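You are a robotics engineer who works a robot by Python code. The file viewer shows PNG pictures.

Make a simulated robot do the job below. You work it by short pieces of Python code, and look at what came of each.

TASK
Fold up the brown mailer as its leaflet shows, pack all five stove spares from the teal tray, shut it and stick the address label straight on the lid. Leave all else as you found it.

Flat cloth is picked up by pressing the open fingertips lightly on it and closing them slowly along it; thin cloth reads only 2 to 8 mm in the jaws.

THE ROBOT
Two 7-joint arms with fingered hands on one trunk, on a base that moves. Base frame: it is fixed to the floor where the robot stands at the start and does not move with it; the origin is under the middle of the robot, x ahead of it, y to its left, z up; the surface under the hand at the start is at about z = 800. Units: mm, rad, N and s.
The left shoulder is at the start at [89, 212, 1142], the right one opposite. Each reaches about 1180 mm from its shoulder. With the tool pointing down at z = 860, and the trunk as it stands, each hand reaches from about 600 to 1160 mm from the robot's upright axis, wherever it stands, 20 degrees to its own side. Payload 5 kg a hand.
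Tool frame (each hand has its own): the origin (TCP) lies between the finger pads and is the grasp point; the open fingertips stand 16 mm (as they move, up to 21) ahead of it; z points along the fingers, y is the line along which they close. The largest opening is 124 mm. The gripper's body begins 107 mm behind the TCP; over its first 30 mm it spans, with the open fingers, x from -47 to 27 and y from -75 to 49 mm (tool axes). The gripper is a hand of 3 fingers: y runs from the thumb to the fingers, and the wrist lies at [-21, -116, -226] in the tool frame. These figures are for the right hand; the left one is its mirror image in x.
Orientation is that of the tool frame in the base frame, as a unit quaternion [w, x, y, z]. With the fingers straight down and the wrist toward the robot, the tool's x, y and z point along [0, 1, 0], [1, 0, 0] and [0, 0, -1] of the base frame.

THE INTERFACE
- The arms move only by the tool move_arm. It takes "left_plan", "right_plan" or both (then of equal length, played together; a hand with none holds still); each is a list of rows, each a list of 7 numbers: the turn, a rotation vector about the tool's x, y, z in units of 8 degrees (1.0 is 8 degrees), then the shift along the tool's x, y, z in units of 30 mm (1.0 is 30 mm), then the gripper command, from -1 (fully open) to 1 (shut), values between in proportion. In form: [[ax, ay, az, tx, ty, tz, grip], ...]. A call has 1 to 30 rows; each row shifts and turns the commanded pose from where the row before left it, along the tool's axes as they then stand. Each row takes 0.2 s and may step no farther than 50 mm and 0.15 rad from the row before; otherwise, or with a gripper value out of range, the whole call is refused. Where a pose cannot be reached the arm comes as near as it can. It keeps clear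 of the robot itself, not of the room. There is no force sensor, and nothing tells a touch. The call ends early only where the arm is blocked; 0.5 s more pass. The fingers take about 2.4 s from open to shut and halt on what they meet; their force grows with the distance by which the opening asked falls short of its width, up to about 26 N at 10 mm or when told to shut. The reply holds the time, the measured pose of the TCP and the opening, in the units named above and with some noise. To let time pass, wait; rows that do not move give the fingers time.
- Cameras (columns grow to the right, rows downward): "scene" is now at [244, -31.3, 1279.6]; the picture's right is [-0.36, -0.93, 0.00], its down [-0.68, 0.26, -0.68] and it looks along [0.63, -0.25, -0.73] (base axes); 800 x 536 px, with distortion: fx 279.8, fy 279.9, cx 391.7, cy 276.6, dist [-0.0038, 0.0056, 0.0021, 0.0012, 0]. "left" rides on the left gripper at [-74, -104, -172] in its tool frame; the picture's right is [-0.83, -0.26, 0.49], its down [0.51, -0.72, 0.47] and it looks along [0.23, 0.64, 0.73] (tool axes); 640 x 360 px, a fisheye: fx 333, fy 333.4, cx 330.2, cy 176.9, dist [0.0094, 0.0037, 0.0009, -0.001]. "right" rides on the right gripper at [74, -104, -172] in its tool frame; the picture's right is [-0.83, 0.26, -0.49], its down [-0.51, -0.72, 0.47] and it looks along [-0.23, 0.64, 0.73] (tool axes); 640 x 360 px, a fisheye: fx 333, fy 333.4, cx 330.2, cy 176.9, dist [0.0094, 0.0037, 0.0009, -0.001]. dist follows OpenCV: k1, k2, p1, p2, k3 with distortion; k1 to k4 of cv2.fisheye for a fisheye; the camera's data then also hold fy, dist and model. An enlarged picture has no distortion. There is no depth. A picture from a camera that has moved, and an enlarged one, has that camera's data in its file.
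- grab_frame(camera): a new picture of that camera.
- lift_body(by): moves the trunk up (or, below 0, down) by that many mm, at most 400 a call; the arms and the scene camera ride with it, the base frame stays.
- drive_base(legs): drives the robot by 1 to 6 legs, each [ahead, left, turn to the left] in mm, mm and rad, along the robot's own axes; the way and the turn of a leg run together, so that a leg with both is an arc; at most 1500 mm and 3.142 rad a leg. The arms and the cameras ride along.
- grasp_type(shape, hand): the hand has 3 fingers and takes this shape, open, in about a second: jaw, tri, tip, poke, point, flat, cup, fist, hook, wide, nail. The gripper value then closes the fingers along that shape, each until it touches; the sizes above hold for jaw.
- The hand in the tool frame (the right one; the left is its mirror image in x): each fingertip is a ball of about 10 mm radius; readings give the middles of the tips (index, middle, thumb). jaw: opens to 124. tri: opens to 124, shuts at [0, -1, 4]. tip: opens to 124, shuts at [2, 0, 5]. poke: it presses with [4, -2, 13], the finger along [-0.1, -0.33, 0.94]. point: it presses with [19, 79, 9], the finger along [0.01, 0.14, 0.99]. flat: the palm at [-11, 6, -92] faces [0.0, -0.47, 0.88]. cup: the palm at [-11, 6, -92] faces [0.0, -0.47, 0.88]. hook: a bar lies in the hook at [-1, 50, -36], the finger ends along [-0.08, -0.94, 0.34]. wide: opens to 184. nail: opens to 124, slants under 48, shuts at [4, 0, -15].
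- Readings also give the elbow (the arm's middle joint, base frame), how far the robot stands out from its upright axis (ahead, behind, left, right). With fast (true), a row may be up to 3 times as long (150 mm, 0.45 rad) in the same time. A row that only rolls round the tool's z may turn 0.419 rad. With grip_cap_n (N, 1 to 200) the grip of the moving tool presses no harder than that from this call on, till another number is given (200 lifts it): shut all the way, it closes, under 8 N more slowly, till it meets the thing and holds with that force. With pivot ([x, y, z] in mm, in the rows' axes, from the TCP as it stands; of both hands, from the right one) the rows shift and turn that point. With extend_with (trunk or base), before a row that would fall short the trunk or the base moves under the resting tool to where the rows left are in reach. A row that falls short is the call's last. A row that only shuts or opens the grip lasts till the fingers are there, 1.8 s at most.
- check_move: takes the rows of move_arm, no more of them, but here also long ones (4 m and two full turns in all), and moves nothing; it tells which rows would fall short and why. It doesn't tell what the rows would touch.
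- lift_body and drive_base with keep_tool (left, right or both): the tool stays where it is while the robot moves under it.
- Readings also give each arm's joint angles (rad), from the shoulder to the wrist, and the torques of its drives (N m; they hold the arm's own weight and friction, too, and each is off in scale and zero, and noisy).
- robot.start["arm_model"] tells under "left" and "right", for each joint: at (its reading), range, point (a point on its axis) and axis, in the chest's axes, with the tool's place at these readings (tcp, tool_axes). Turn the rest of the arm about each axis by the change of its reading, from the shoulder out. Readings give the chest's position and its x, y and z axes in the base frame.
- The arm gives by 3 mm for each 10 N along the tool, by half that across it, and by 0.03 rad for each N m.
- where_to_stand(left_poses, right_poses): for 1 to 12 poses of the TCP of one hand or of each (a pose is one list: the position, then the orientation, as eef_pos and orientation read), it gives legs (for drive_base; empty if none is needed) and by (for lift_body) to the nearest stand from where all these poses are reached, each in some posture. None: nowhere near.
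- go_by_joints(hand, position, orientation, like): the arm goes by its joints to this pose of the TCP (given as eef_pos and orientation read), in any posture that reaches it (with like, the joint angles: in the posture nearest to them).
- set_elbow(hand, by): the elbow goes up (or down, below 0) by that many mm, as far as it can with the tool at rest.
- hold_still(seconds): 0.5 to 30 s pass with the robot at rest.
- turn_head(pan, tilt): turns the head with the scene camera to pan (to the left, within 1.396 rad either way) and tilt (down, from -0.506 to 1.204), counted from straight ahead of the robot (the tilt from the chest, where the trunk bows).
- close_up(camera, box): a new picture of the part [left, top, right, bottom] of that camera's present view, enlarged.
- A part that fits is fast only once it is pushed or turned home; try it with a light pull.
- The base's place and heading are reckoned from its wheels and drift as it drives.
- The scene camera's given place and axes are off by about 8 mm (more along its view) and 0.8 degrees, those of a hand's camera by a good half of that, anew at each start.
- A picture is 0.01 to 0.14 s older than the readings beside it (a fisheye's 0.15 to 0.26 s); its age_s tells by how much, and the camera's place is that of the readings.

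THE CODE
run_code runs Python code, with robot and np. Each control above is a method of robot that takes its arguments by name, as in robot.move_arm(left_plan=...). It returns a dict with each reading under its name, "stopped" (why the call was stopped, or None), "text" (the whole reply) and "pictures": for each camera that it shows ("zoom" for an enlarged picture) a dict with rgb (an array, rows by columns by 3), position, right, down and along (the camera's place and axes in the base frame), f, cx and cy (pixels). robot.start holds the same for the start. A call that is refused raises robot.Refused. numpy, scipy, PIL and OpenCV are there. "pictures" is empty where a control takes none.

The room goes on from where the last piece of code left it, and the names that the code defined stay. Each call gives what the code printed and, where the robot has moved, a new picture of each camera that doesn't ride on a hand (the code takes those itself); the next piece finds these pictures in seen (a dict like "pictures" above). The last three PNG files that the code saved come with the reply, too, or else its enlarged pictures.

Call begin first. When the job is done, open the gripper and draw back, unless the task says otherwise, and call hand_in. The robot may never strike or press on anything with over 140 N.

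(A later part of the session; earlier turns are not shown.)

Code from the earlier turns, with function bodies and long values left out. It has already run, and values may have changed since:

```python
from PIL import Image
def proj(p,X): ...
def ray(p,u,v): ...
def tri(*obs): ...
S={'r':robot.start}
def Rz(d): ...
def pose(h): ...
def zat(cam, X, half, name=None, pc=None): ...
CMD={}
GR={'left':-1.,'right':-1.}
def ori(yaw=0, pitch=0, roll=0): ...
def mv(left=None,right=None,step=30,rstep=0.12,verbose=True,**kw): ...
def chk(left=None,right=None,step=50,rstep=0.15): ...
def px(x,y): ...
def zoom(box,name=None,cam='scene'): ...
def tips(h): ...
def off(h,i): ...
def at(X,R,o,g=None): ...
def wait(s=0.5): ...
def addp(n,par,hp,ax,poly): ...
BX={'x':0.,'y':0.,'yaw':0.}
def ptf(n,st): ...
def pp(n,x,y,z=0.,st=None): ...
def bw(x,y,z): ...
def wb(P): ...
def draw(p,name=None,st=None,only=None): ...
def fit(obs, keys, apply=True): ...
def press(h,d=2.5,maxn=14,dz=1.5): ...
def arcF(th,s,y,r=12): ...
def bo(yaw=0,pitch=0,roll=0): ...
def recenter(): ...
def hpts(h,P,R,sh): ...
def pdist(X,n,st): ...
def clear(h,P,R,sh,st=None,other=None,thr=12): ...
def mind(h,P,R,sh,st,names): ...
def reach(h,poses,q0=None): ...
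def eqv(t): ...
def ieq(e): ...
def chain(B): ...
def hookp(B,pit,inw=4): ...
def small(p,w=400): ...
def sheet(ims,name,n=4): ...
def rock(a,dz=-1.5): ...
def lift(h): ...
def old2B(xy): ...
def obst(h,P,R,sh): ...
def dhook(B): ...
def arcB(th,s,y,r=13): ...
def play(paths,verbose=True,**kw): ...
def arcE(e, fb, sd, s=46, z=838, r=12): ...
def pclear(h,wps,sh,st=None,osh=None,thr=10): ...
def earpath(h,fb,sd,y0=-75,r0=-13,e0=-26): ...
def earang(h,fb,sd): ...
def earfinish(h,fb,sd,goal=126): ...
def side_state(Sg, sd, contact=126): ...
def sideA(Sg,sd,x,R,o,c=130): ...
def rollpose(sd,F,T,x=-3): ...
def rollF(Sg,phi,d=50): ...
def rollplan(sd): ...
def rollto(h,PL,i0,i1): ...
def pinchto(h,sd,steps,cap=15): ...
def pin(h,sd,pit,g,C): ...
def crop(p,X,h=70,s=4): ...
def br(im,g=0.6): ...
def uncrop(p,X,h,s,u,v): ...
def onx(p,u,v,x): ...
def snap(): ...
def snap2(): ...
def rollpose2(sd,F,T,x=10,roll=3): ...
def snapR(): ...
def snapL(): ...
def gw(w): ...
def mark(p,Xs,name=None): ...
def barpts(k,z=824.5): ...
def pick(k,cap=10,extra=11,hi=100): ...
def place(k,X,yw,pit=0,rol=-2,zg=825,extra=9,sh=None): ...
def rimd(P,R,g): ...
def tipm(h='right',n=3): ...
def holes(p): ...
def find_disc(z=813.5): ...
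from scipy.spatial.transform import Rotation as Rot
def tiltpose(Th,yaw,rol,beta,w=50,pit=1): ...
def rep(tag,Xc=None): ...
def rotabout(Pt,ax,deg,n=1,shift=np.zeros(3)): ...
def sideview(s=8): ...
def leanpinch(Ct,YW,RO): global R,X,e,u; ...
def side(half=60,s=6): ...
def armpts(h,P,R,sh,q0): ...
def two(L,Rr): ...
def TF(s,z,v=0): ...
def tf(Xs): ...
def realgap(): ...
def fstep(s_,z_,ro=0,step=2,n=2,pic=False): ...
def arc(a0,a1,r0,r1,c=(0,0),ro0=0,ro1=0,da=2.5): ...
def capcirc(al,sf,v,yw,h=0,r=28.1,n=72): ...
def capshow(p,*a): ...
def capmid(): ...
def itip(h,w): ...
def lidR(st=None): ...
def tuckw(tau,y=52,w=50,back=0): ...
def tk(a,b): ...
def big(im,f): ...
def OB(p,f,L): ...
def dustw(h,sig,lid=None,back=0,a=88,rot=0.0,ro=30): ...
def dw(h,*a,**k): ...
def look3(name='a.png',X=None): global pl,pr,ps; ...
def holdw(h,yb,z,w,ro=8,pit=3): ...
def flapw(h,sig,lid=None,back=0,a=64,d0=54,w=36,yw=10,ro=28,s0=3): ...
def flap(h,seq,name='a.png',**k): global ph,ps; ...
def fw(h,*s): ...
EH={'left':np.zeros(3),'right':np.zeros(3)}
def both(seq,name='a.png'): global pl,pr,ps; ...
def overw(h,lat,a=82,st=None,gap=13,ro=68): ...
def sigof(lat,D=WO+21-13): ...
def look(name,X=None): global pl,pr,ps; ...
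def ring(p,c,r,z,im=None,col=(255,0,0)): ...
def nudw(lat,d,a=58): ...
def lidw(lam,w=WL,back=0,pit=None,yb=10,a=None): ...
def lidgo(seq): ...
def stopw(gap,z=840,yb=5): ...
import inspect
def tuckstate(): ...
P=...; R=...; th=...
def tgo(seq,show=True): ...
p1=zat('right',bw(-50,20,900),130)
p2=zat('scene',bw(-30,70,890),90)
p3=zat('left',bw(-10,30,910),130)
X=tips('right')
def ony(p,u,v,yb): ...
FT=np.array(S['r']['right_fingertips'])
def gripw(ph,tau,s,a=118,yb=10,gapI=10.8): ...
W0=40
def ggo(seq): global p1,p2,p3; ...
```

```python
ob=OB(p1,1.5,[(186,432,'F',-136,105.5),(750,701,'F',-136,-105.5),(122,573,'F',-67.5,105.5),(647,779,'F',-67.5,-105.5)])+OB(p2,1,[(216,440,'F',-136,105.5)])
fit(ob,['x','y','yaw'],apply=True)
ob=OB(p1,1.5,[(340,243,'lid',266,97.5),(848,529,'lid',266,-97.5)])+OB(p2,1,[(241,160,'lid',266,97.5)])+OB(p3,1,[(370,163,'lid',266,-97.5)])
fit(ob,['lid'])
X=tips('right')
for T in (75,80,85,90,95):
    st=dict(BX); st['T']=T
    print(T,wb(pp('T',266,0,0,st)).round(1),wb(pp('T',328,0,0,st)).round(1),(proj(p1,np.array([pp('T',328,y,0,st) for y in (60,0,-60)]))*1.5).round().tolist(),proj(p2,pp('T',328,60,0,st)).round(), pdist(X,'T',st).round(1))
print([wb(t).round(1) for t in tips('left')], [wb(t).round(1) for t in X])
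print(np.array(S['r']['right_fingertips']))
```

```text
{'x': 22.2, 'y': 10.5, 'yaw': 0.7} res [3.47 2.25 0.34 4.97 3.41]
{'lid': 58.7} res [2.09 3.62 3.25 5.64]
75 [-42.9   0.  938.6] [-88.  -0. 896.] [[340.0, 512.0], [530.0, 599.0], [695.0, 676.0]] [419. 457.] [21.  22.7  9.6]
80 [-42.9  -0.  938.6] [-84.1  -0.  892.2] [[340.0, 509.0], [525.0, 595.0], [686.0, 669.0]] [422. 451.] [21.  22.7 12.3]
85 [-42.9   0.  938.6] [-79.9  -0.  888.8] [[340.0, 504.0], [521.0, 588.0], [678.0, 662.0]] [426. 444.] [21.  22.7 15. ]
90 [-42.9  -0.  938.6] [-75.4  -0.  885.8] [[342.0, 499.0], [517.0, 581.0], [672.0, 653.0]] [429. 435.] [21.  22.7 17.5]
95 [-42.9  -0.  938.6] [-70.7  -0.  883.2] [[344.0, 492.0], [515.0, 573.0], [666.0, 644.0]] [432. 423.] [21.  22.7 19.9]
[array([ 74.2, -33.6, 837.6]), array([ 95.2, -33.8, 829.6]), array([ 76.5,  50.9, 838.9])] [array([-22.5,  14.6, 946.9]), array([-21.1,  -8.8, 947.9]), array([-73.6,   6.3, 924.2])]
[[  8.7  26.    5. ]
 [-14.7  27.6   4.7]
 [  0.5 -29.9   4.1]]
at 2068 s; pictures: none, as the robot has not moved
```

```python
BX['x']=20.0; BX['y']=11; BX['yaw']=0.8
def look():
    global p1,p2,p3
    p1=zat('right',bw(-50,10,900),130); p2=zat('scene',bw(-30,70,890),90); p3=zat('left',bw(-10,30,910),130)
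    Image.fromarray(big(draw(p1,only=['T','F','lid']),1.5)).save('a.png'); sheet([draw(p2,only=['T','F','lid']),draw(p3,only=['F','lid'])],'b.png',2)
def tmove(ds):
    P,R=CMD['right']
    mv(right=[(P+Rz(BX['yaw'])@np.array([dx,0,dz]),R,None) for dx,dz in ds],step=1000,verbose=False); wait(.5)
    print(tips('right').round(1).tolist(),(pose('right')[0]-CMD['right'][0]).round(1),np.array(S['r']['right_fingertips']).tolist(),tips('left').round(1).tolist())
    ph,tau=tuckstate(); BX['lid']=90-ph; BX['T']=tau
tmove([(4.5,-1),(9,-3.2),(13,-6)]); look()
```

```text
[[10.7, 24.0, 941.1], [12.4, 0.6, 942.0], [-38.0, 14.2, 921.0]] [-2.2  0.5  0.1] [[8.7, 26.0, 5.0], [-14.7, 27.6, 4.7], [-0.4, -26.8, 2.5]] [[97.6, -23.3, 840.4], [119.8, -22.1, 831.9], [99.4, 62.2, 841.2]]
phi 37.4 tau 107.7 s 32.9 a 105.2 tip(from hinge) [-124.2   20.6] thumb z 921.0
at 2070 s; pictures: scene, a.png, b.png
```

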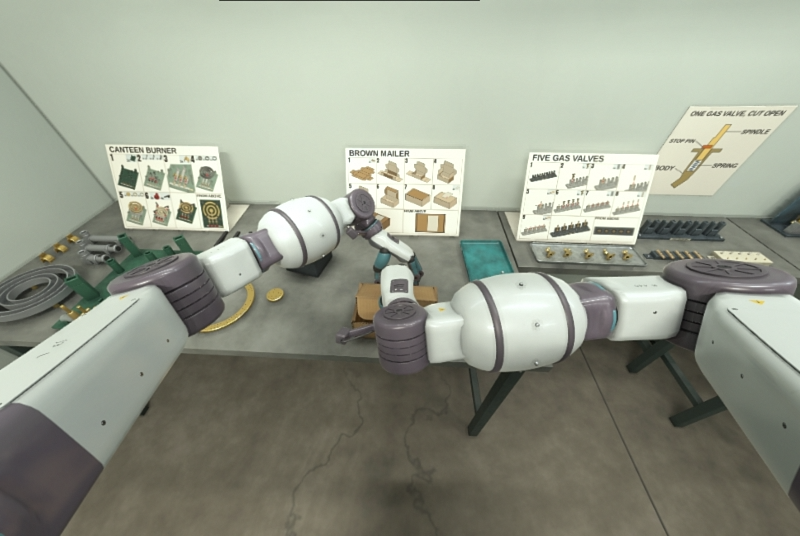

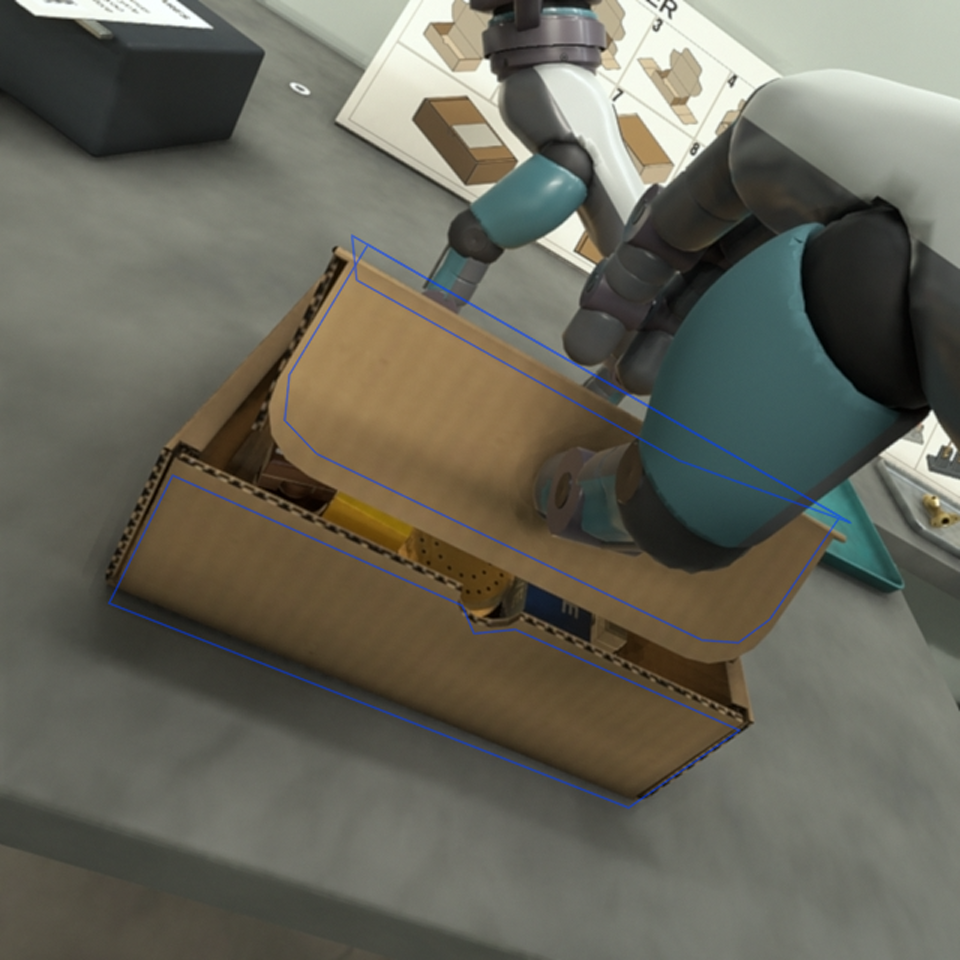

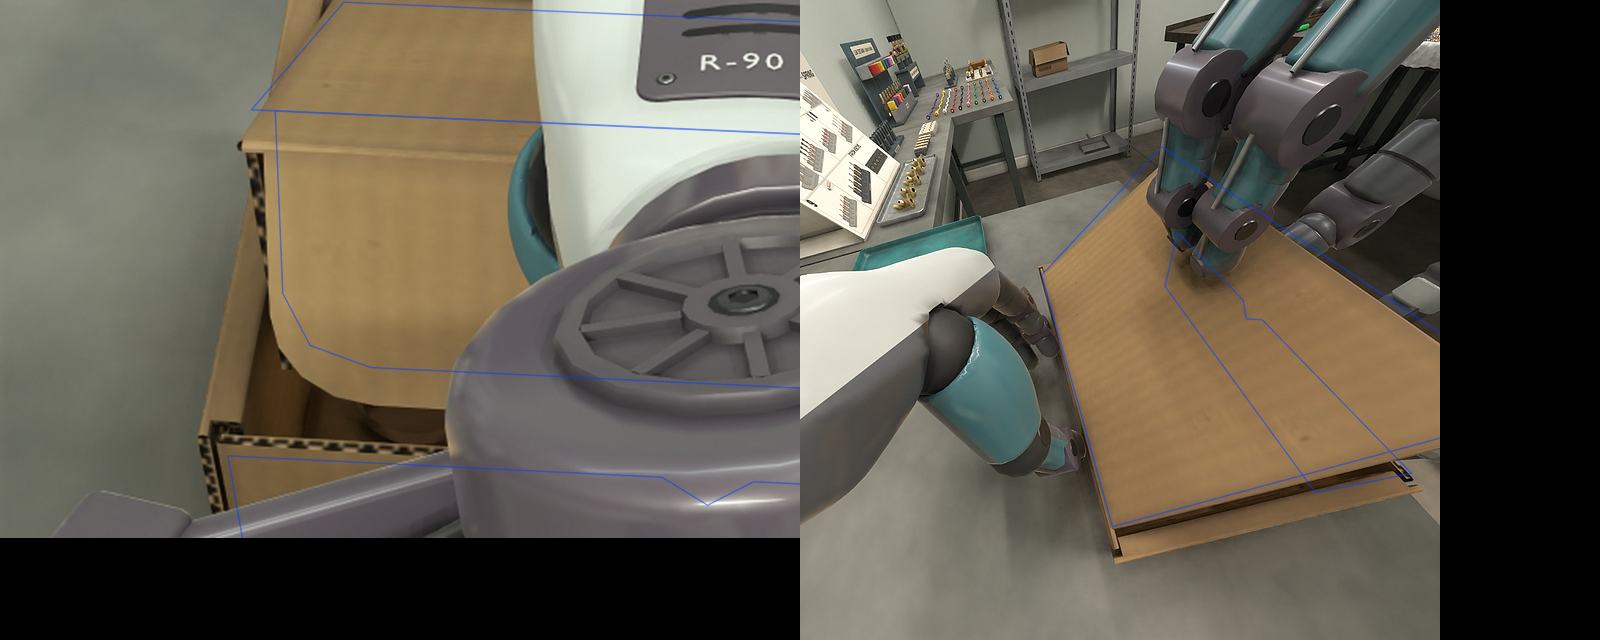

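```python
print('F TL',tri((p1,180/1.5,447/1.5),(p2,218,438)),pp('F',-136,105.5))
print('lid corner',tri((p1,338/1.5,249/1.5),(p2,243,143)),pp('lid',266,97.5))
print('F TR',ony(p1,741/1.5,720/1.5,-105.5),pp('F',-136,-105.5))
print('F BR',ony(p1,640/1.5,797/1.5,-105.5),pp('F',-67.5,-105.5))
print('lid R',ony(p1,843/1.5,538/1.5,-97.5),pp('lid',266,-97.5))
print('tuck edge',[ony(p1,u/1.5,v/1.5,-92.5).round(1) for u,v in [(825,533),(785,610)]])
print(p1['position'],p2['position'],p3['position'])
q=zat('right',bw(-60,-60,850),70); q2=zat('right',bw(-60,80,850),70)
sheet([draw(q,only=['F','T']),draw(q2,only=['F','T'])],'a.png',2)
q3=zat('left',bw(67,60,835),70); Image.fromarray(draw(q3,only=['B','lid'])).save('b.png')
```

```text
F TL (array([-64.38, 112.69, 900.23]), array([0.9, 0.9])) [-49.06 115.55 870.5 ]
lid corner (array([-24.67, 108.34, 948.66]), array([0.1, 0.1])) [-16.49 108.   949.9 ]
F TR [-43.68 -95.4  872.47] [-46.11 -95.43 870.5 ]
F BR [-45.53 -95.43 810.31] [-46.02 -95.43 802.  ]
lid R [-17.37 -87.03 944.94] [-13.76 -86.98 949.9 ]
tuck edge [array([-15.7, -82. , 942. ]), array([-30.4, -82.2, 915.4])]
[-183.49   86.83 1046.45] [-441.96  -11.17 1457.83] [  89.64  111.66 1026.15]
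at 2070 s; pictures: a.png, b.png
```

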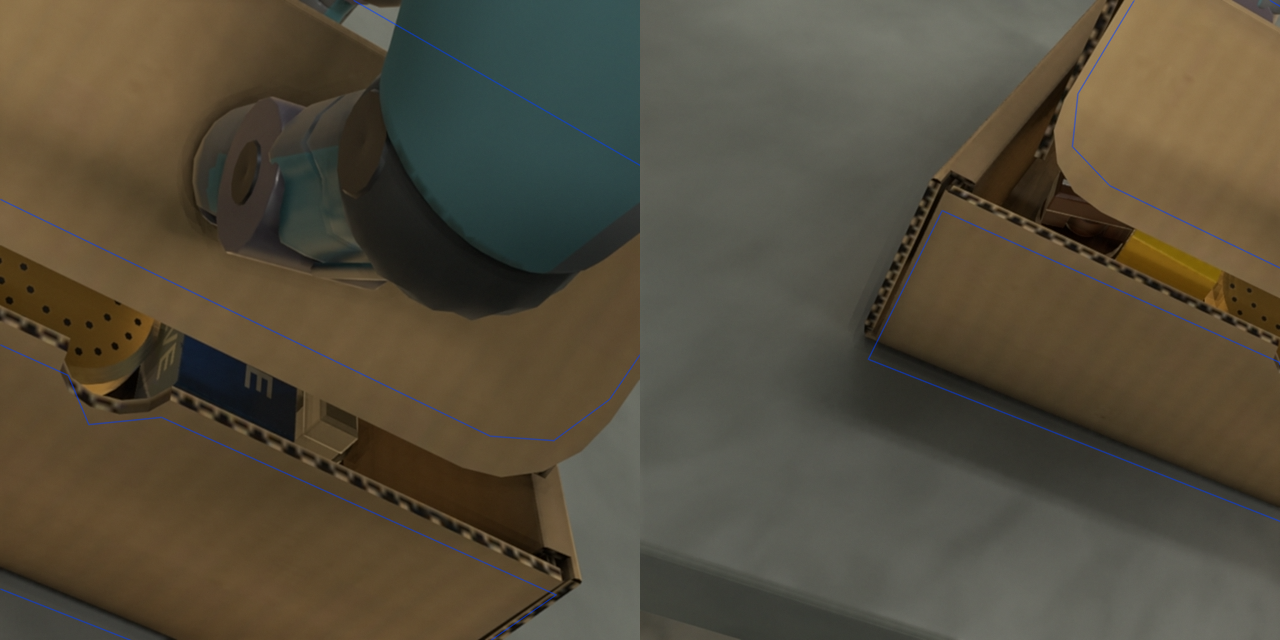

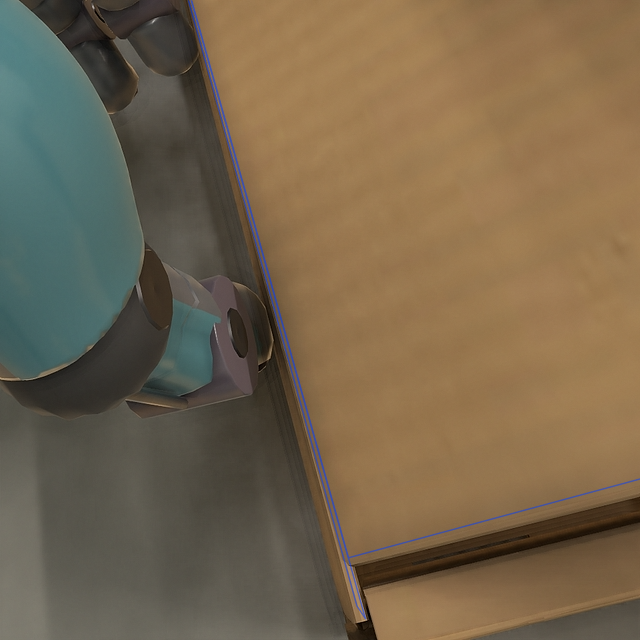

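```python
def r2(p,u,v):
    Rb=Rz(BX['yaw']); o=Rb.T@(p['position']-bw(67.5,0,869)); d=Rb.T@ray(p,u,v); d=d[[0,2]]; return o[[0,2]],d/np.linalg.norm(d)
def circ(o,d,c,r):
    b=d@(o-c); D=b*b-((o-c)@(o-c)-r*r); 
    return (o+d*(-b-np.sqrt(D)),o+d*(-b+np.sqrt(D))) if D>0 else (o-b*d,o-b*d)
def solve(p,cr,tp,wt,H=np.array([1.5,0])):
    C=circ(*r2(p,*cr),H,130)[0]; T=circ(*r2(p,*tp),C,62)[1]; Wt=circ(*r2(p,*wt),H,135)[0]; Wt2=circ(*r2(p,*wt),H,135)[1]
    ph=np.degrees(np.arctan2(C[1]-H[1],H[0]-C[0])); an=np.degrees(np.arctan2(C[1]-T[1],C[0]-T[0]))
    print('crease',C.round(1),'tip',T.round(1),'walltop',Wt.round(1),Wt2.round(1),'phi %.1f tau %.1f  tip radius %.1f'%(ph,ph+an,np.linalg.norm(T-H)))
for H in ([0,0],[3,0]):
    solve(p2,(400,153),(400,407),(400,447),np.array(H,float))
    solve(p1,(450/1.5,316/1.5),(450/1.5,540/1.5),(430/1.5,572/1.5),np.array(H,float))
print(tuckstate())
```

```text
crease [-106.9   74. ] tip [-130.8   16.7] walltop [-134.8    7.5] [ -42.7 -128.1] phi 34.7 tau 102.0  tip radius 131.8
crease [-105.8   75.5] tip [-128.4   17.8] walltop [-134.7    8.8] [ -20.8 -133.4] phi 35.5 tau 104.1  tip radius 129.6
crease [-105.3   72. ] tip [-129.5   14.9] walltop [-132.     3.3] [ -43.6 -126.7] phi 33.6 tau 100.6  tip radius 133.3
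crease [-103.7   74.2] tip [-127.8   17.1] walltop [-131.9    5.2] [ -21.3 -132.8] phi 34.8 tau 102.0  tip radius 131.9
phi 37.4 tau 107.7 s 32.9 a 105.2 tip(from hinge) [-124.2   20.6] thumb z 921.0
(np.float64(37.38454231347802), np.float64(107.68385309848138))
at 2070 s; pictures: none, as the robot has not moved
```

```python
BX['x']=23.0
def hrot(deg,n,push=0.):
    H=bw(67.5,0,869); ax=-Rz(BX['yaw'])[:,1]; th=tips('right')[2]; u=H-th; u-=ax*(u@ax); u/=np.linalg.norm(u)
    P,R=CMD['right']; ws=[]
    for k in range(1,n+1):
        Q=Rot.from_rotvec(ax*np.radians(deg*k/n)).as_matrix(); ws.append((H+Q@(P+u*push*min(1,2*k/n)-H),Q@R,None))
    return ws
def rep():
    wait(.5)
    print(tips('right').round(1).tolist(),(pose('right')[0]-CMD['right'][0]).round(1),np.array(S['r']['right_fingertips']).tolist(),tips('left').round(1).tolist())
    ph,tau=tuckstate(); BX['lid']=90-ph; BX['T']=tau
ws=hrot(5,4,2.5); print(ws[-1][0]-CMD['right'][0])
print(chk(right=hrot(16,4,2.5)))
if ws[-1][0][2]<CMD['right'][0][2]:
    mv(right=ws,step=1000,verbose=False); rep(); look()
```

```text
[-2.93 -0.04 -9.96]
every row is in reach
right fingertips at the last pose, as now bent (base frame): [[568.0, -333.0, 917.0], [571.0, -357.0, 917.0], [528.0, -346.0, 883.0]]
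every row is in reach
right fingertips at the last pose, as now bent (base frame): [[568.0, -333.0, 917.0], [571.0, -357.0, 917.0], [528.0, -346.0, 883.0]]
[[7.4, 23.4, 932.9], [9.0, 0.1, 933.9], [-39.5, 13.4, 906.6]] [-1.9 -0.1 -0.3] [[8.7, 26.0, 5.0], [-14.7, 27.6, 4.7], [-0.5, -27.9, 4.2]] [[98.1, -23.5, 838.6], [119.8, -22.5, 829.9], [99.3, 61.8, 839.1]]
phi 31.7 tau 108.4 s 34.3 a 104.7 tip(from hinge) [-124.9    7.9] thumb z 906.6
at 2072 s; pictures: scene, a.png, b.png
```

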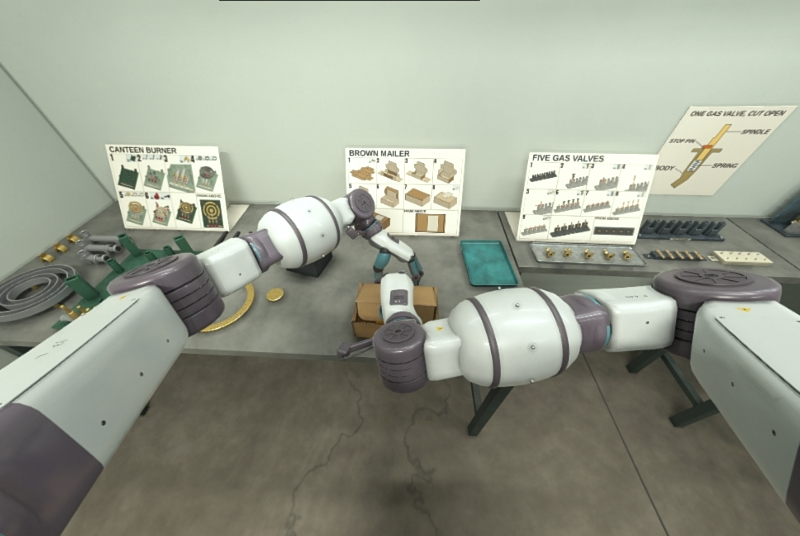

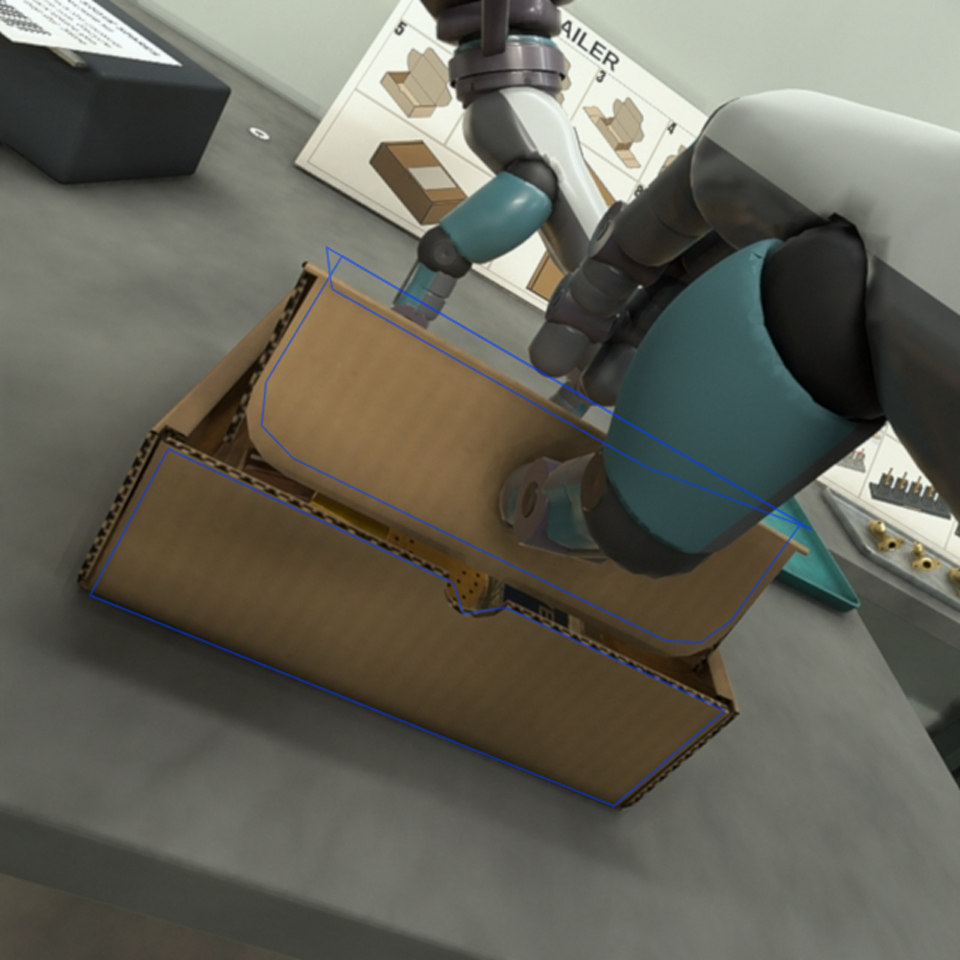

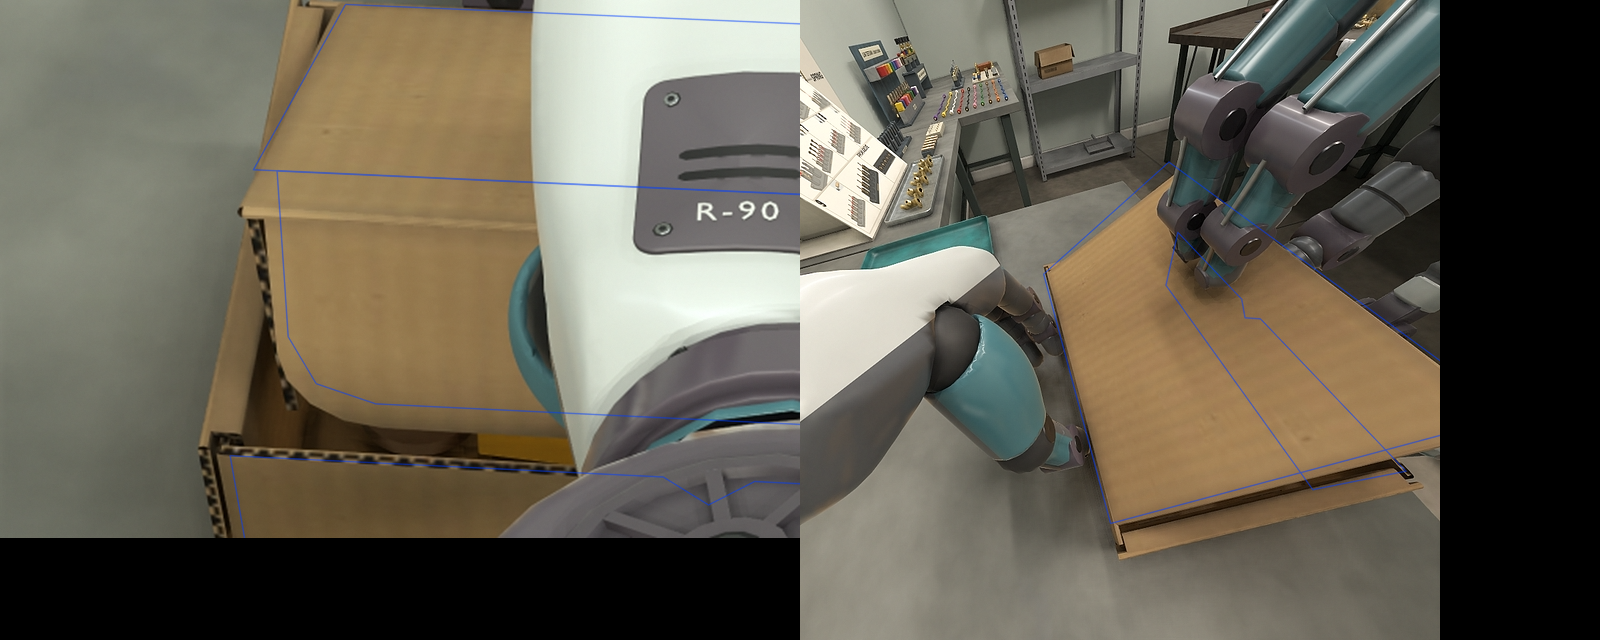

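```python
ws=hrot(6,5,0.)
print(clear('right',ws[-1][0],ws[-1][1],GR['right'],BX,None,25))
mv(right=ws,step=1000,verbose=False); rep(); look()
```

```text
lid/i1:-8 lid/i2:-8 lid/m2:-8 T/t2:-2 T/i1:0 T/i2:4 lid/m1:4 T/m2:6 T/m1:7 T/i0:8 lid/i0:8 F/t2:15 T/t1:18 table/t2:85
[[2.2, 24.1, 924.8], [3.8, 0.7, 925.9], [-42.2, 14.5, 893.5]] [-0.8  0.6  0.3] [[8.7, 26.0, 5.0], [-14.7, 27.6, 4.7], [-0.2, -28.5, 4.0]] [[97.7, -23.9, 839.1], [119.9, -23.3, 829.7], [99.3, 61.0, 839.1]]
phi 26.4 tau 109.0 s 35.2 a 104.3 tip(from hinge) [-124.4   -3.6] thumb z 893.5
at 2074 s; pictures: scene, a.png, b.png
```

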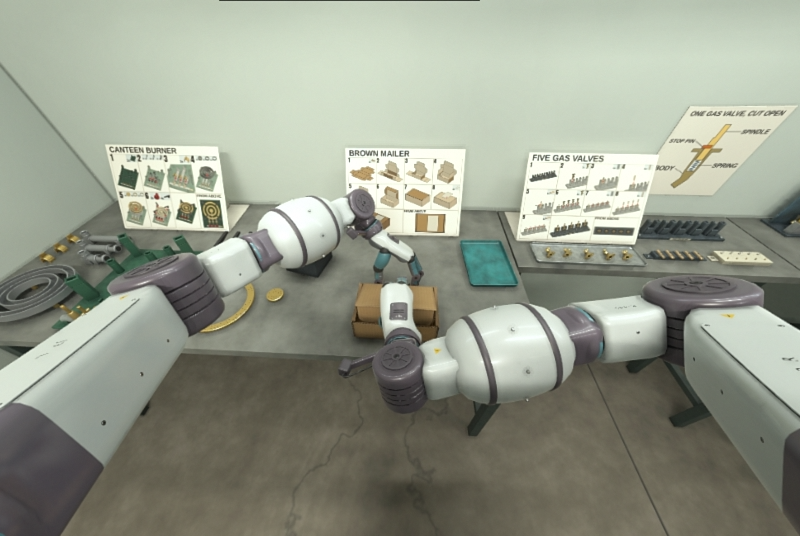

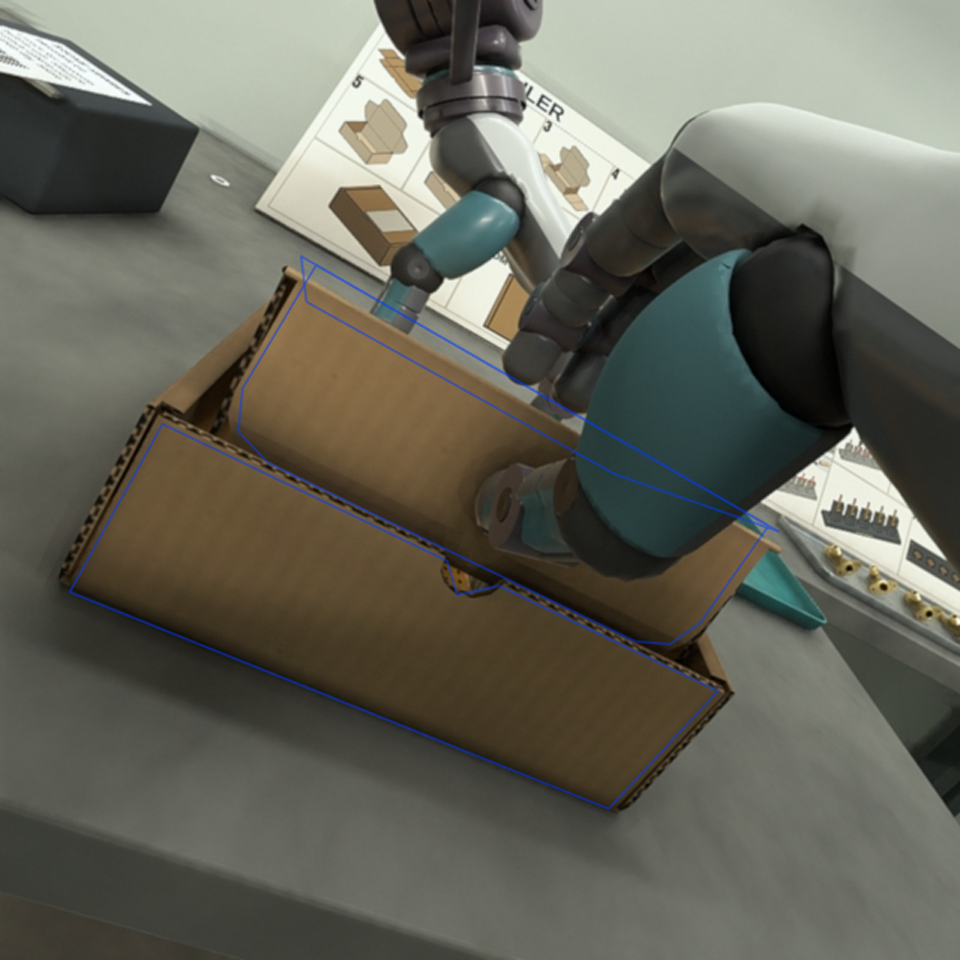

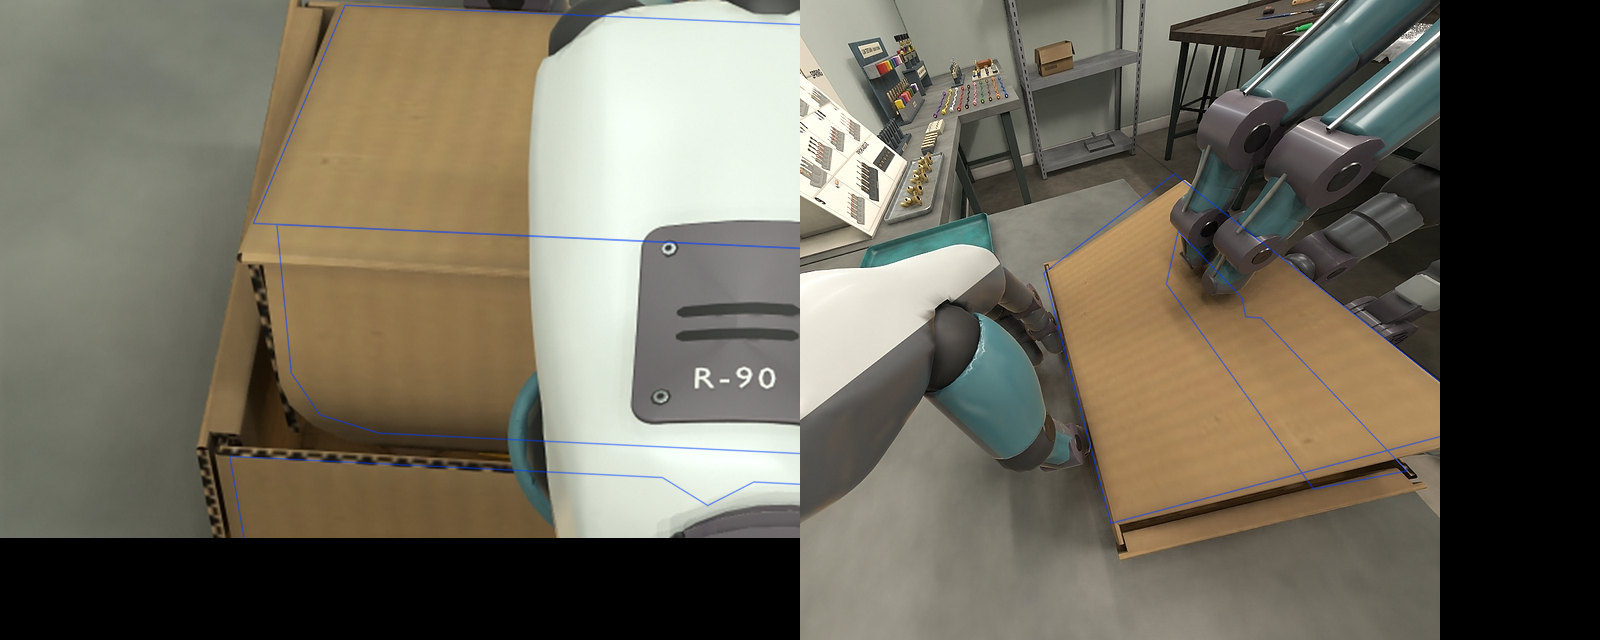

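```python
ws=hrot(3,3,0.)
mv(right=ws,step=1000,verbose=False); wait(.3)
P,R=CMD['right']; th=P+R@np.array(S['r']['right_fingertips'][2])
ws=rotabout(th,Rz(BX['yaw'])[:,1],13,4)
print(ws[-1][0]+ws[-1][1]@np.array(S['r']['right_fingertips'][0]),tips('right')[0])
mv(right=ws,step=1000,verbose=False); rep(); look()
```

```text
Traceback (most recent call last):
  File "code303", line 2, in <module>
    mv(right=ws,step=1000,verbose=False); wait(.3)
                                          ~~~~^^^^
  File "code16", line 6, in wait
    def wait(s=0.5): upd(robot.hold_still(seconds=s))
                         ~~~~~~~~~~~~~~~~^^^^^^^^^^^
Refused: 0.3 is not a number from 0.5 to 30
at 2075 s; pictures: scene
```

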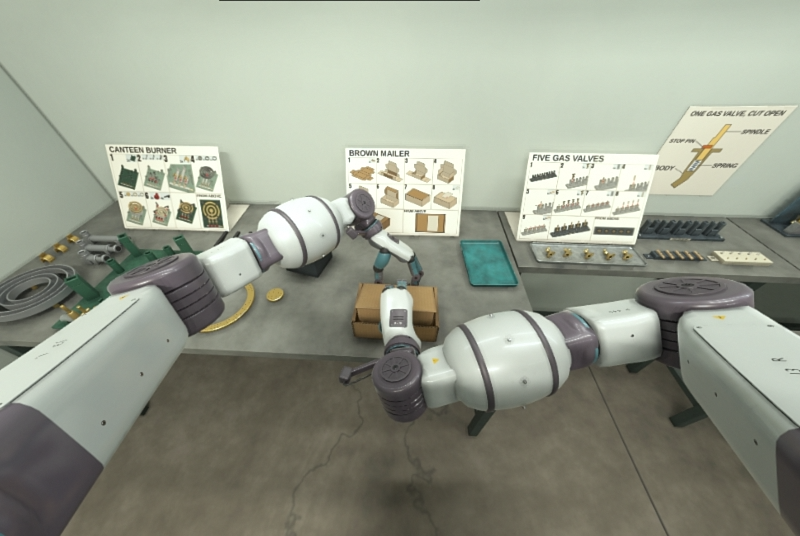

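```python
wait(.5); tuckstate()
P,R=CMD['right']; th=P+R@np.array(S['r']['right_fingertips'][2])
ws=rotabout(th,Rz(BX['yaw'])[:,1],13,4)
In=ws[-1][0]+ws[-1][1]@np.array(S['r']['right_fingertips'][0]); print(In,tips('right')[0])
if In[2]<tips('right')[0][2]:
    mv(right=ws,step=1000,verbose=False); rep(); look()
```

```text
phi 23.3 tau 109.3 s 34.4 a 103.7 tip(from hinge) [-123.7  -10.3] thumb z 887.1
[  6.52  23.48 909.46] [ -0.1   23.25 919.79]
[[5.9, 24.2, 909.3], [7.5, -0.8, 910.1], [-44.1, 15.0, 885.9]] [-0.6  0.6 -0. ] [[8.7, 26.0, 5.0], [-16.3, 27.3, 4.9], [0.4, -29.4, 3.8]] [[98.8, -25.3, 838.0], [120.3, -23.8, 829.3], [100.0, 60.5, 838.5]]
phi 18.9 tau 109.5 s 25.2 a 93.5 tip(from hinge) [-122.4  -19.9] thumb z 885.9
at 2077 s; pictures: scene, a.png, b.png
```

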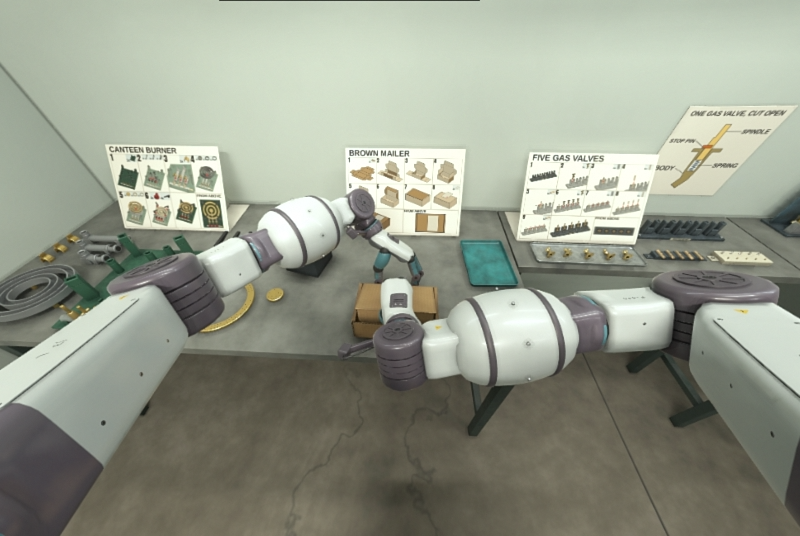

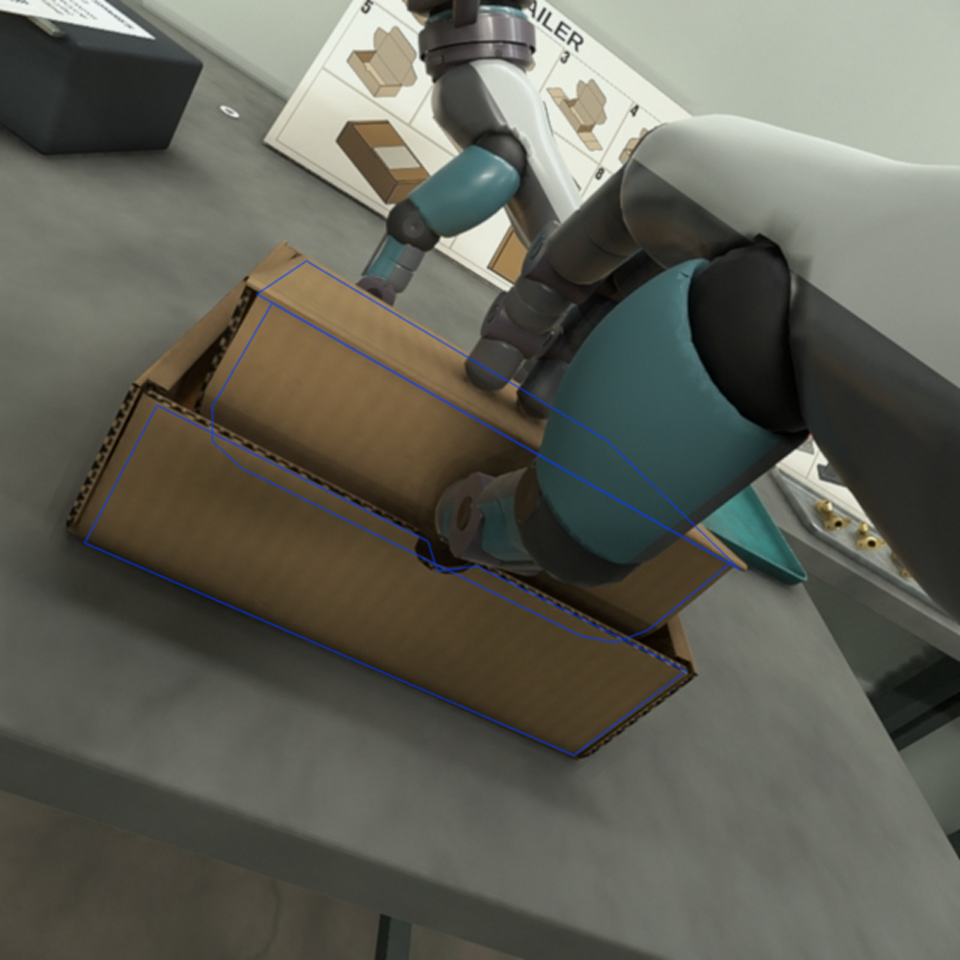

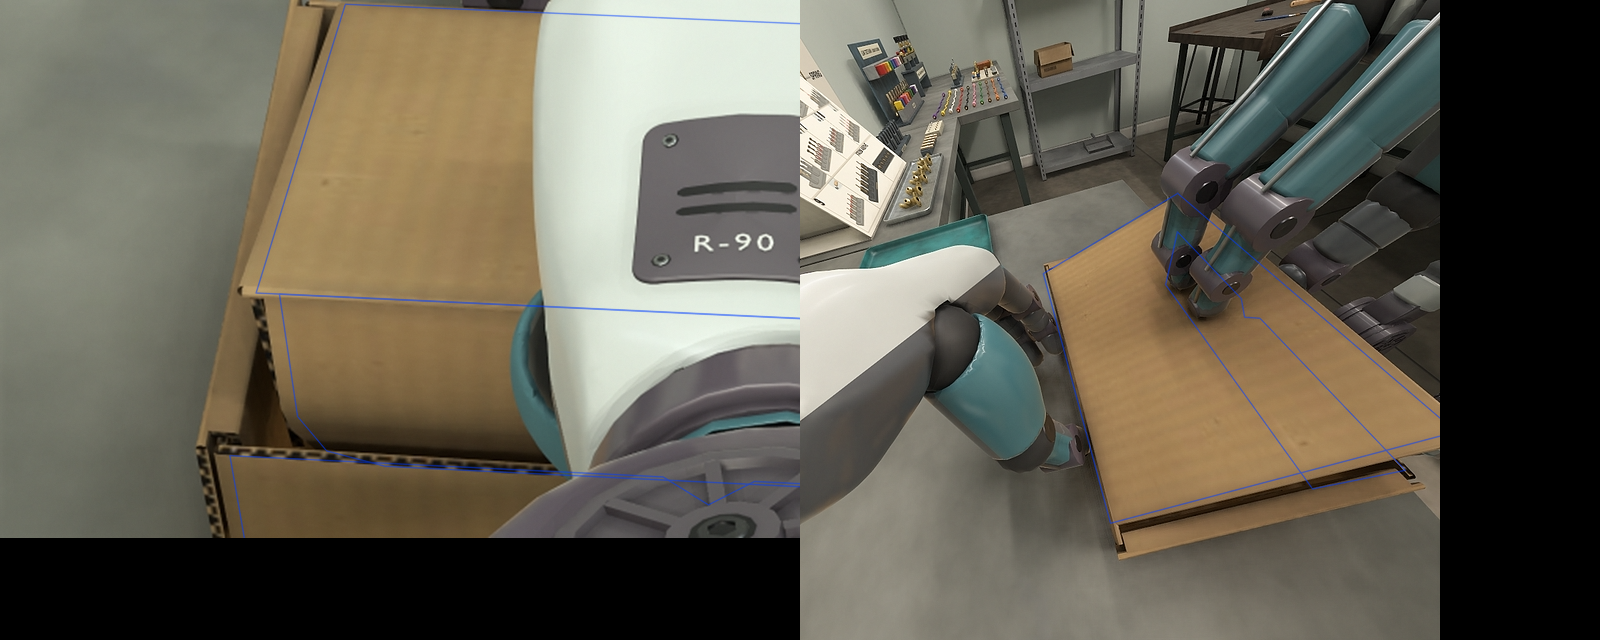

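```python
P,R=CMD['right']; I0=P+R@np.array(S['r']['right_fingertips'][0])
ws=rotabout(I0,Rz(BX['yaw'])[:,1],20,5)
Rn=ws[-1][1]
ws+=[at(I0,Rn,[8.7,26+(w-33)/2,5],gw(w)) for w in (41,49,57,65)]
mv(right=ws,step=1000,verbose=False); rep(); BX['T']=97; look()
```

```text
[[6.2, 24.6, 908.7], [6.4, 1.9, 909.8], [-78.2, 14.8, 901.2]] [-0.4  1.3  0.1] [[8.5, 42.0, 5.9], [-14.2, 42.0, 4.7], [0.0, -42.8, 3.8]] [[96.2, -25.4, 838.9], [118.0, -24.0, 830.4], [98.1, 60.4, 839.7]]
phi 18.6 tau 44.8 s 44.8 a 93.0 tip(from hinge) [-178.8   14. ] thumb z 901.2
at 2080 s; pictures: scene, a.png, b.png
```

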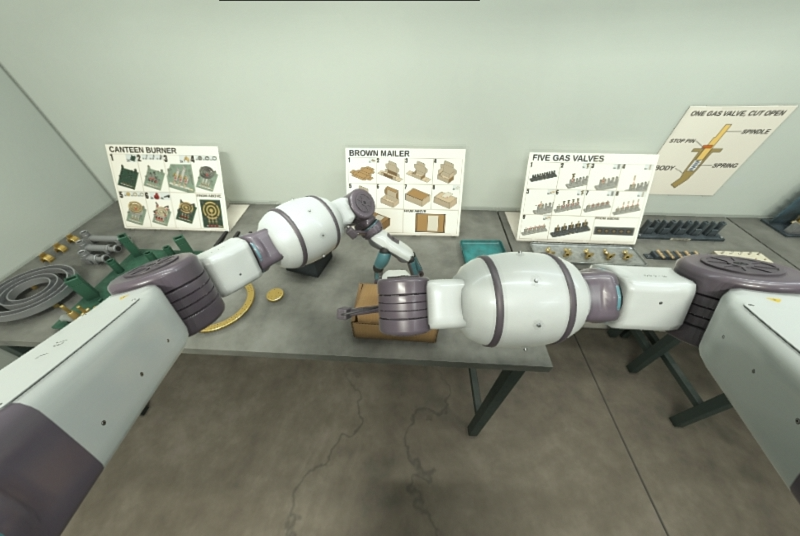

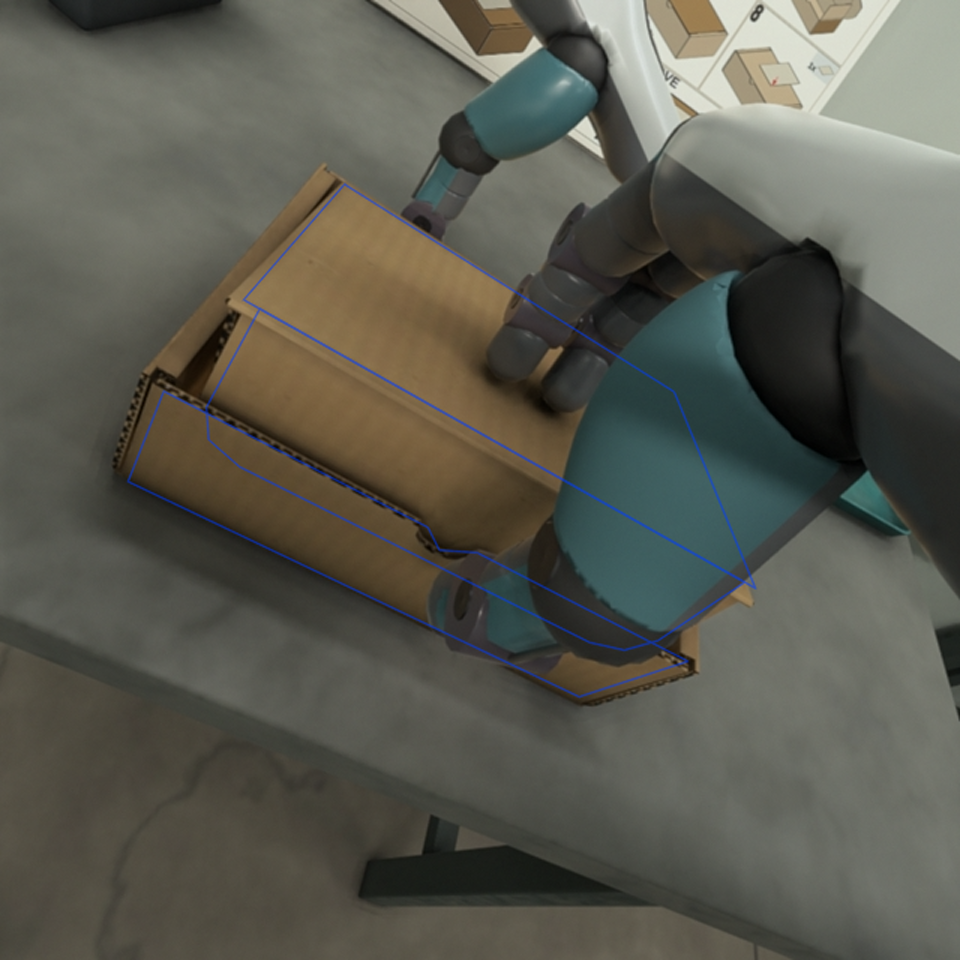

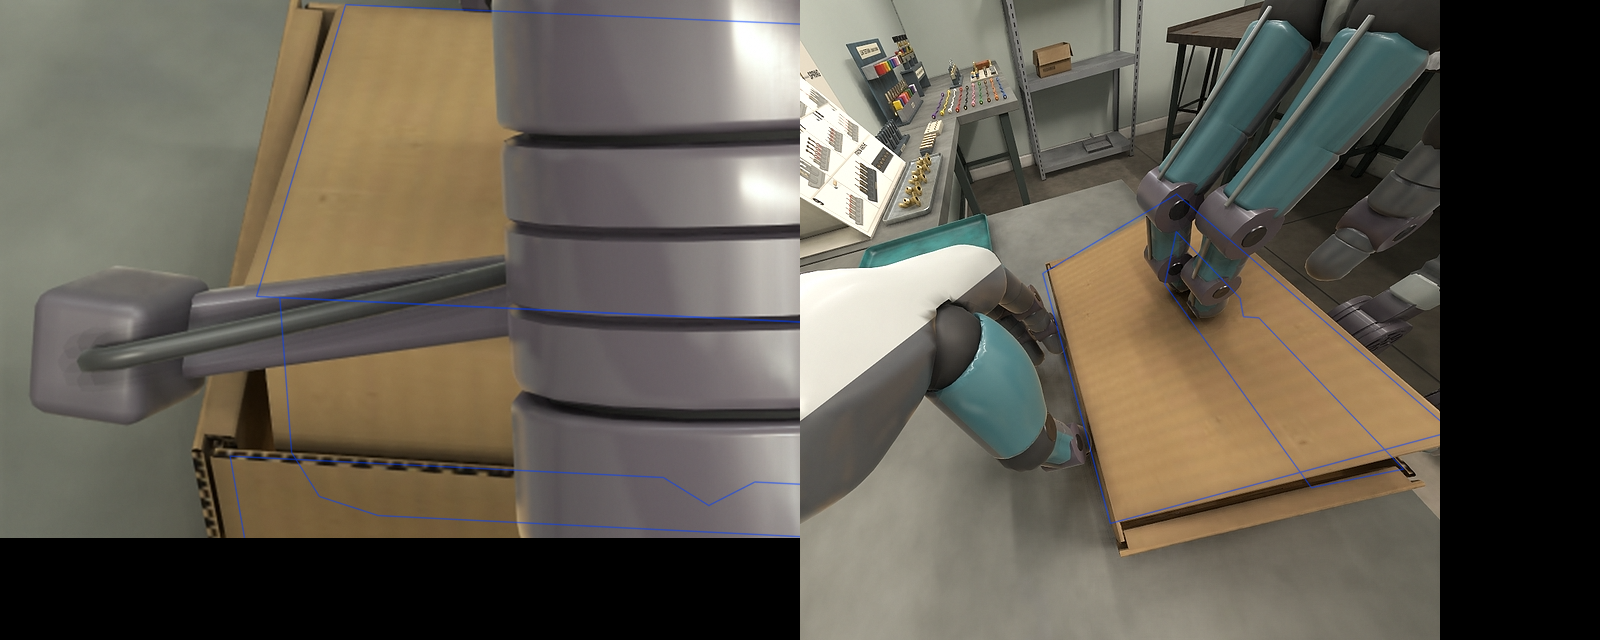

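```python
BX['x']=21.5; BX['y']=13
RL=CMD['right'][1]; oI=np.array([8.5,42,5.5])
def lidp(ph,a=93,yb=11.5,dz=0):
    c,s=np.cos(np.radians(ph)),np.sin(np.radians(ph))
    return at(bw(67.5-a*c+10.8*s,yb,869+a*s+10.8*c+dz),RL,oI,None)
print(lidp(18.6)[0]-CMD['right'][0])
def tq(): return np.array(S['r']['right_joint_torques']) if 'right_joint_torques' in S['r'] else None
print([k for k in S['r'] if 'right' in k])
for seq in ([17,15.5,14],[12.5,11,10],[8.5,7,6]):
    mv(right=[lidp(a) for a in seq],step=1000,verbose=False); wait(.5)
    e=pose('right')[0]-CMD['right'][0]; print(seq[-1],e.round(1),tips('right')[:2].round(1).tolist(),np.array(S['r']['right_fingertips'])[:2].tolist())
    BX['lid']=90-seq[-1]
    if e[2]>3: break
BX['T']=90; look()
```

```text
[-2.44  0.98 -0.06]
['right_eef_pos', 'right_orientation', 'right_gripper_width', 'right_shape', 'right_fingertips', 'right_joint angles', 'right_joint torques', 'right_elbow']
14 [-0.2  0.5 -1.3] [[1.1, 24.9, 900.4], [1.5, 1.0, 902.2]] [[8.5, 42.0, 5.9], [-15.4, 42.2, 4.0]]
10 [-0.3  0.9  1.8] [[-1.2, 25.2, 897.3], [-0.9, 1.4, 898.1]] [[8.5, 42.0, 5.9], [-15.3, 42.0, 5.0]]
6 [-0.2  0.1  1.3] [[-2.6, 24.3, 890.6], [-1.8, 0.3, 890.8]] [[8.5, 42.0, 5.9], [-15.5, 42.5, 5.7]]
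at 2085 s; pictures: scene, a.png, b.png
```

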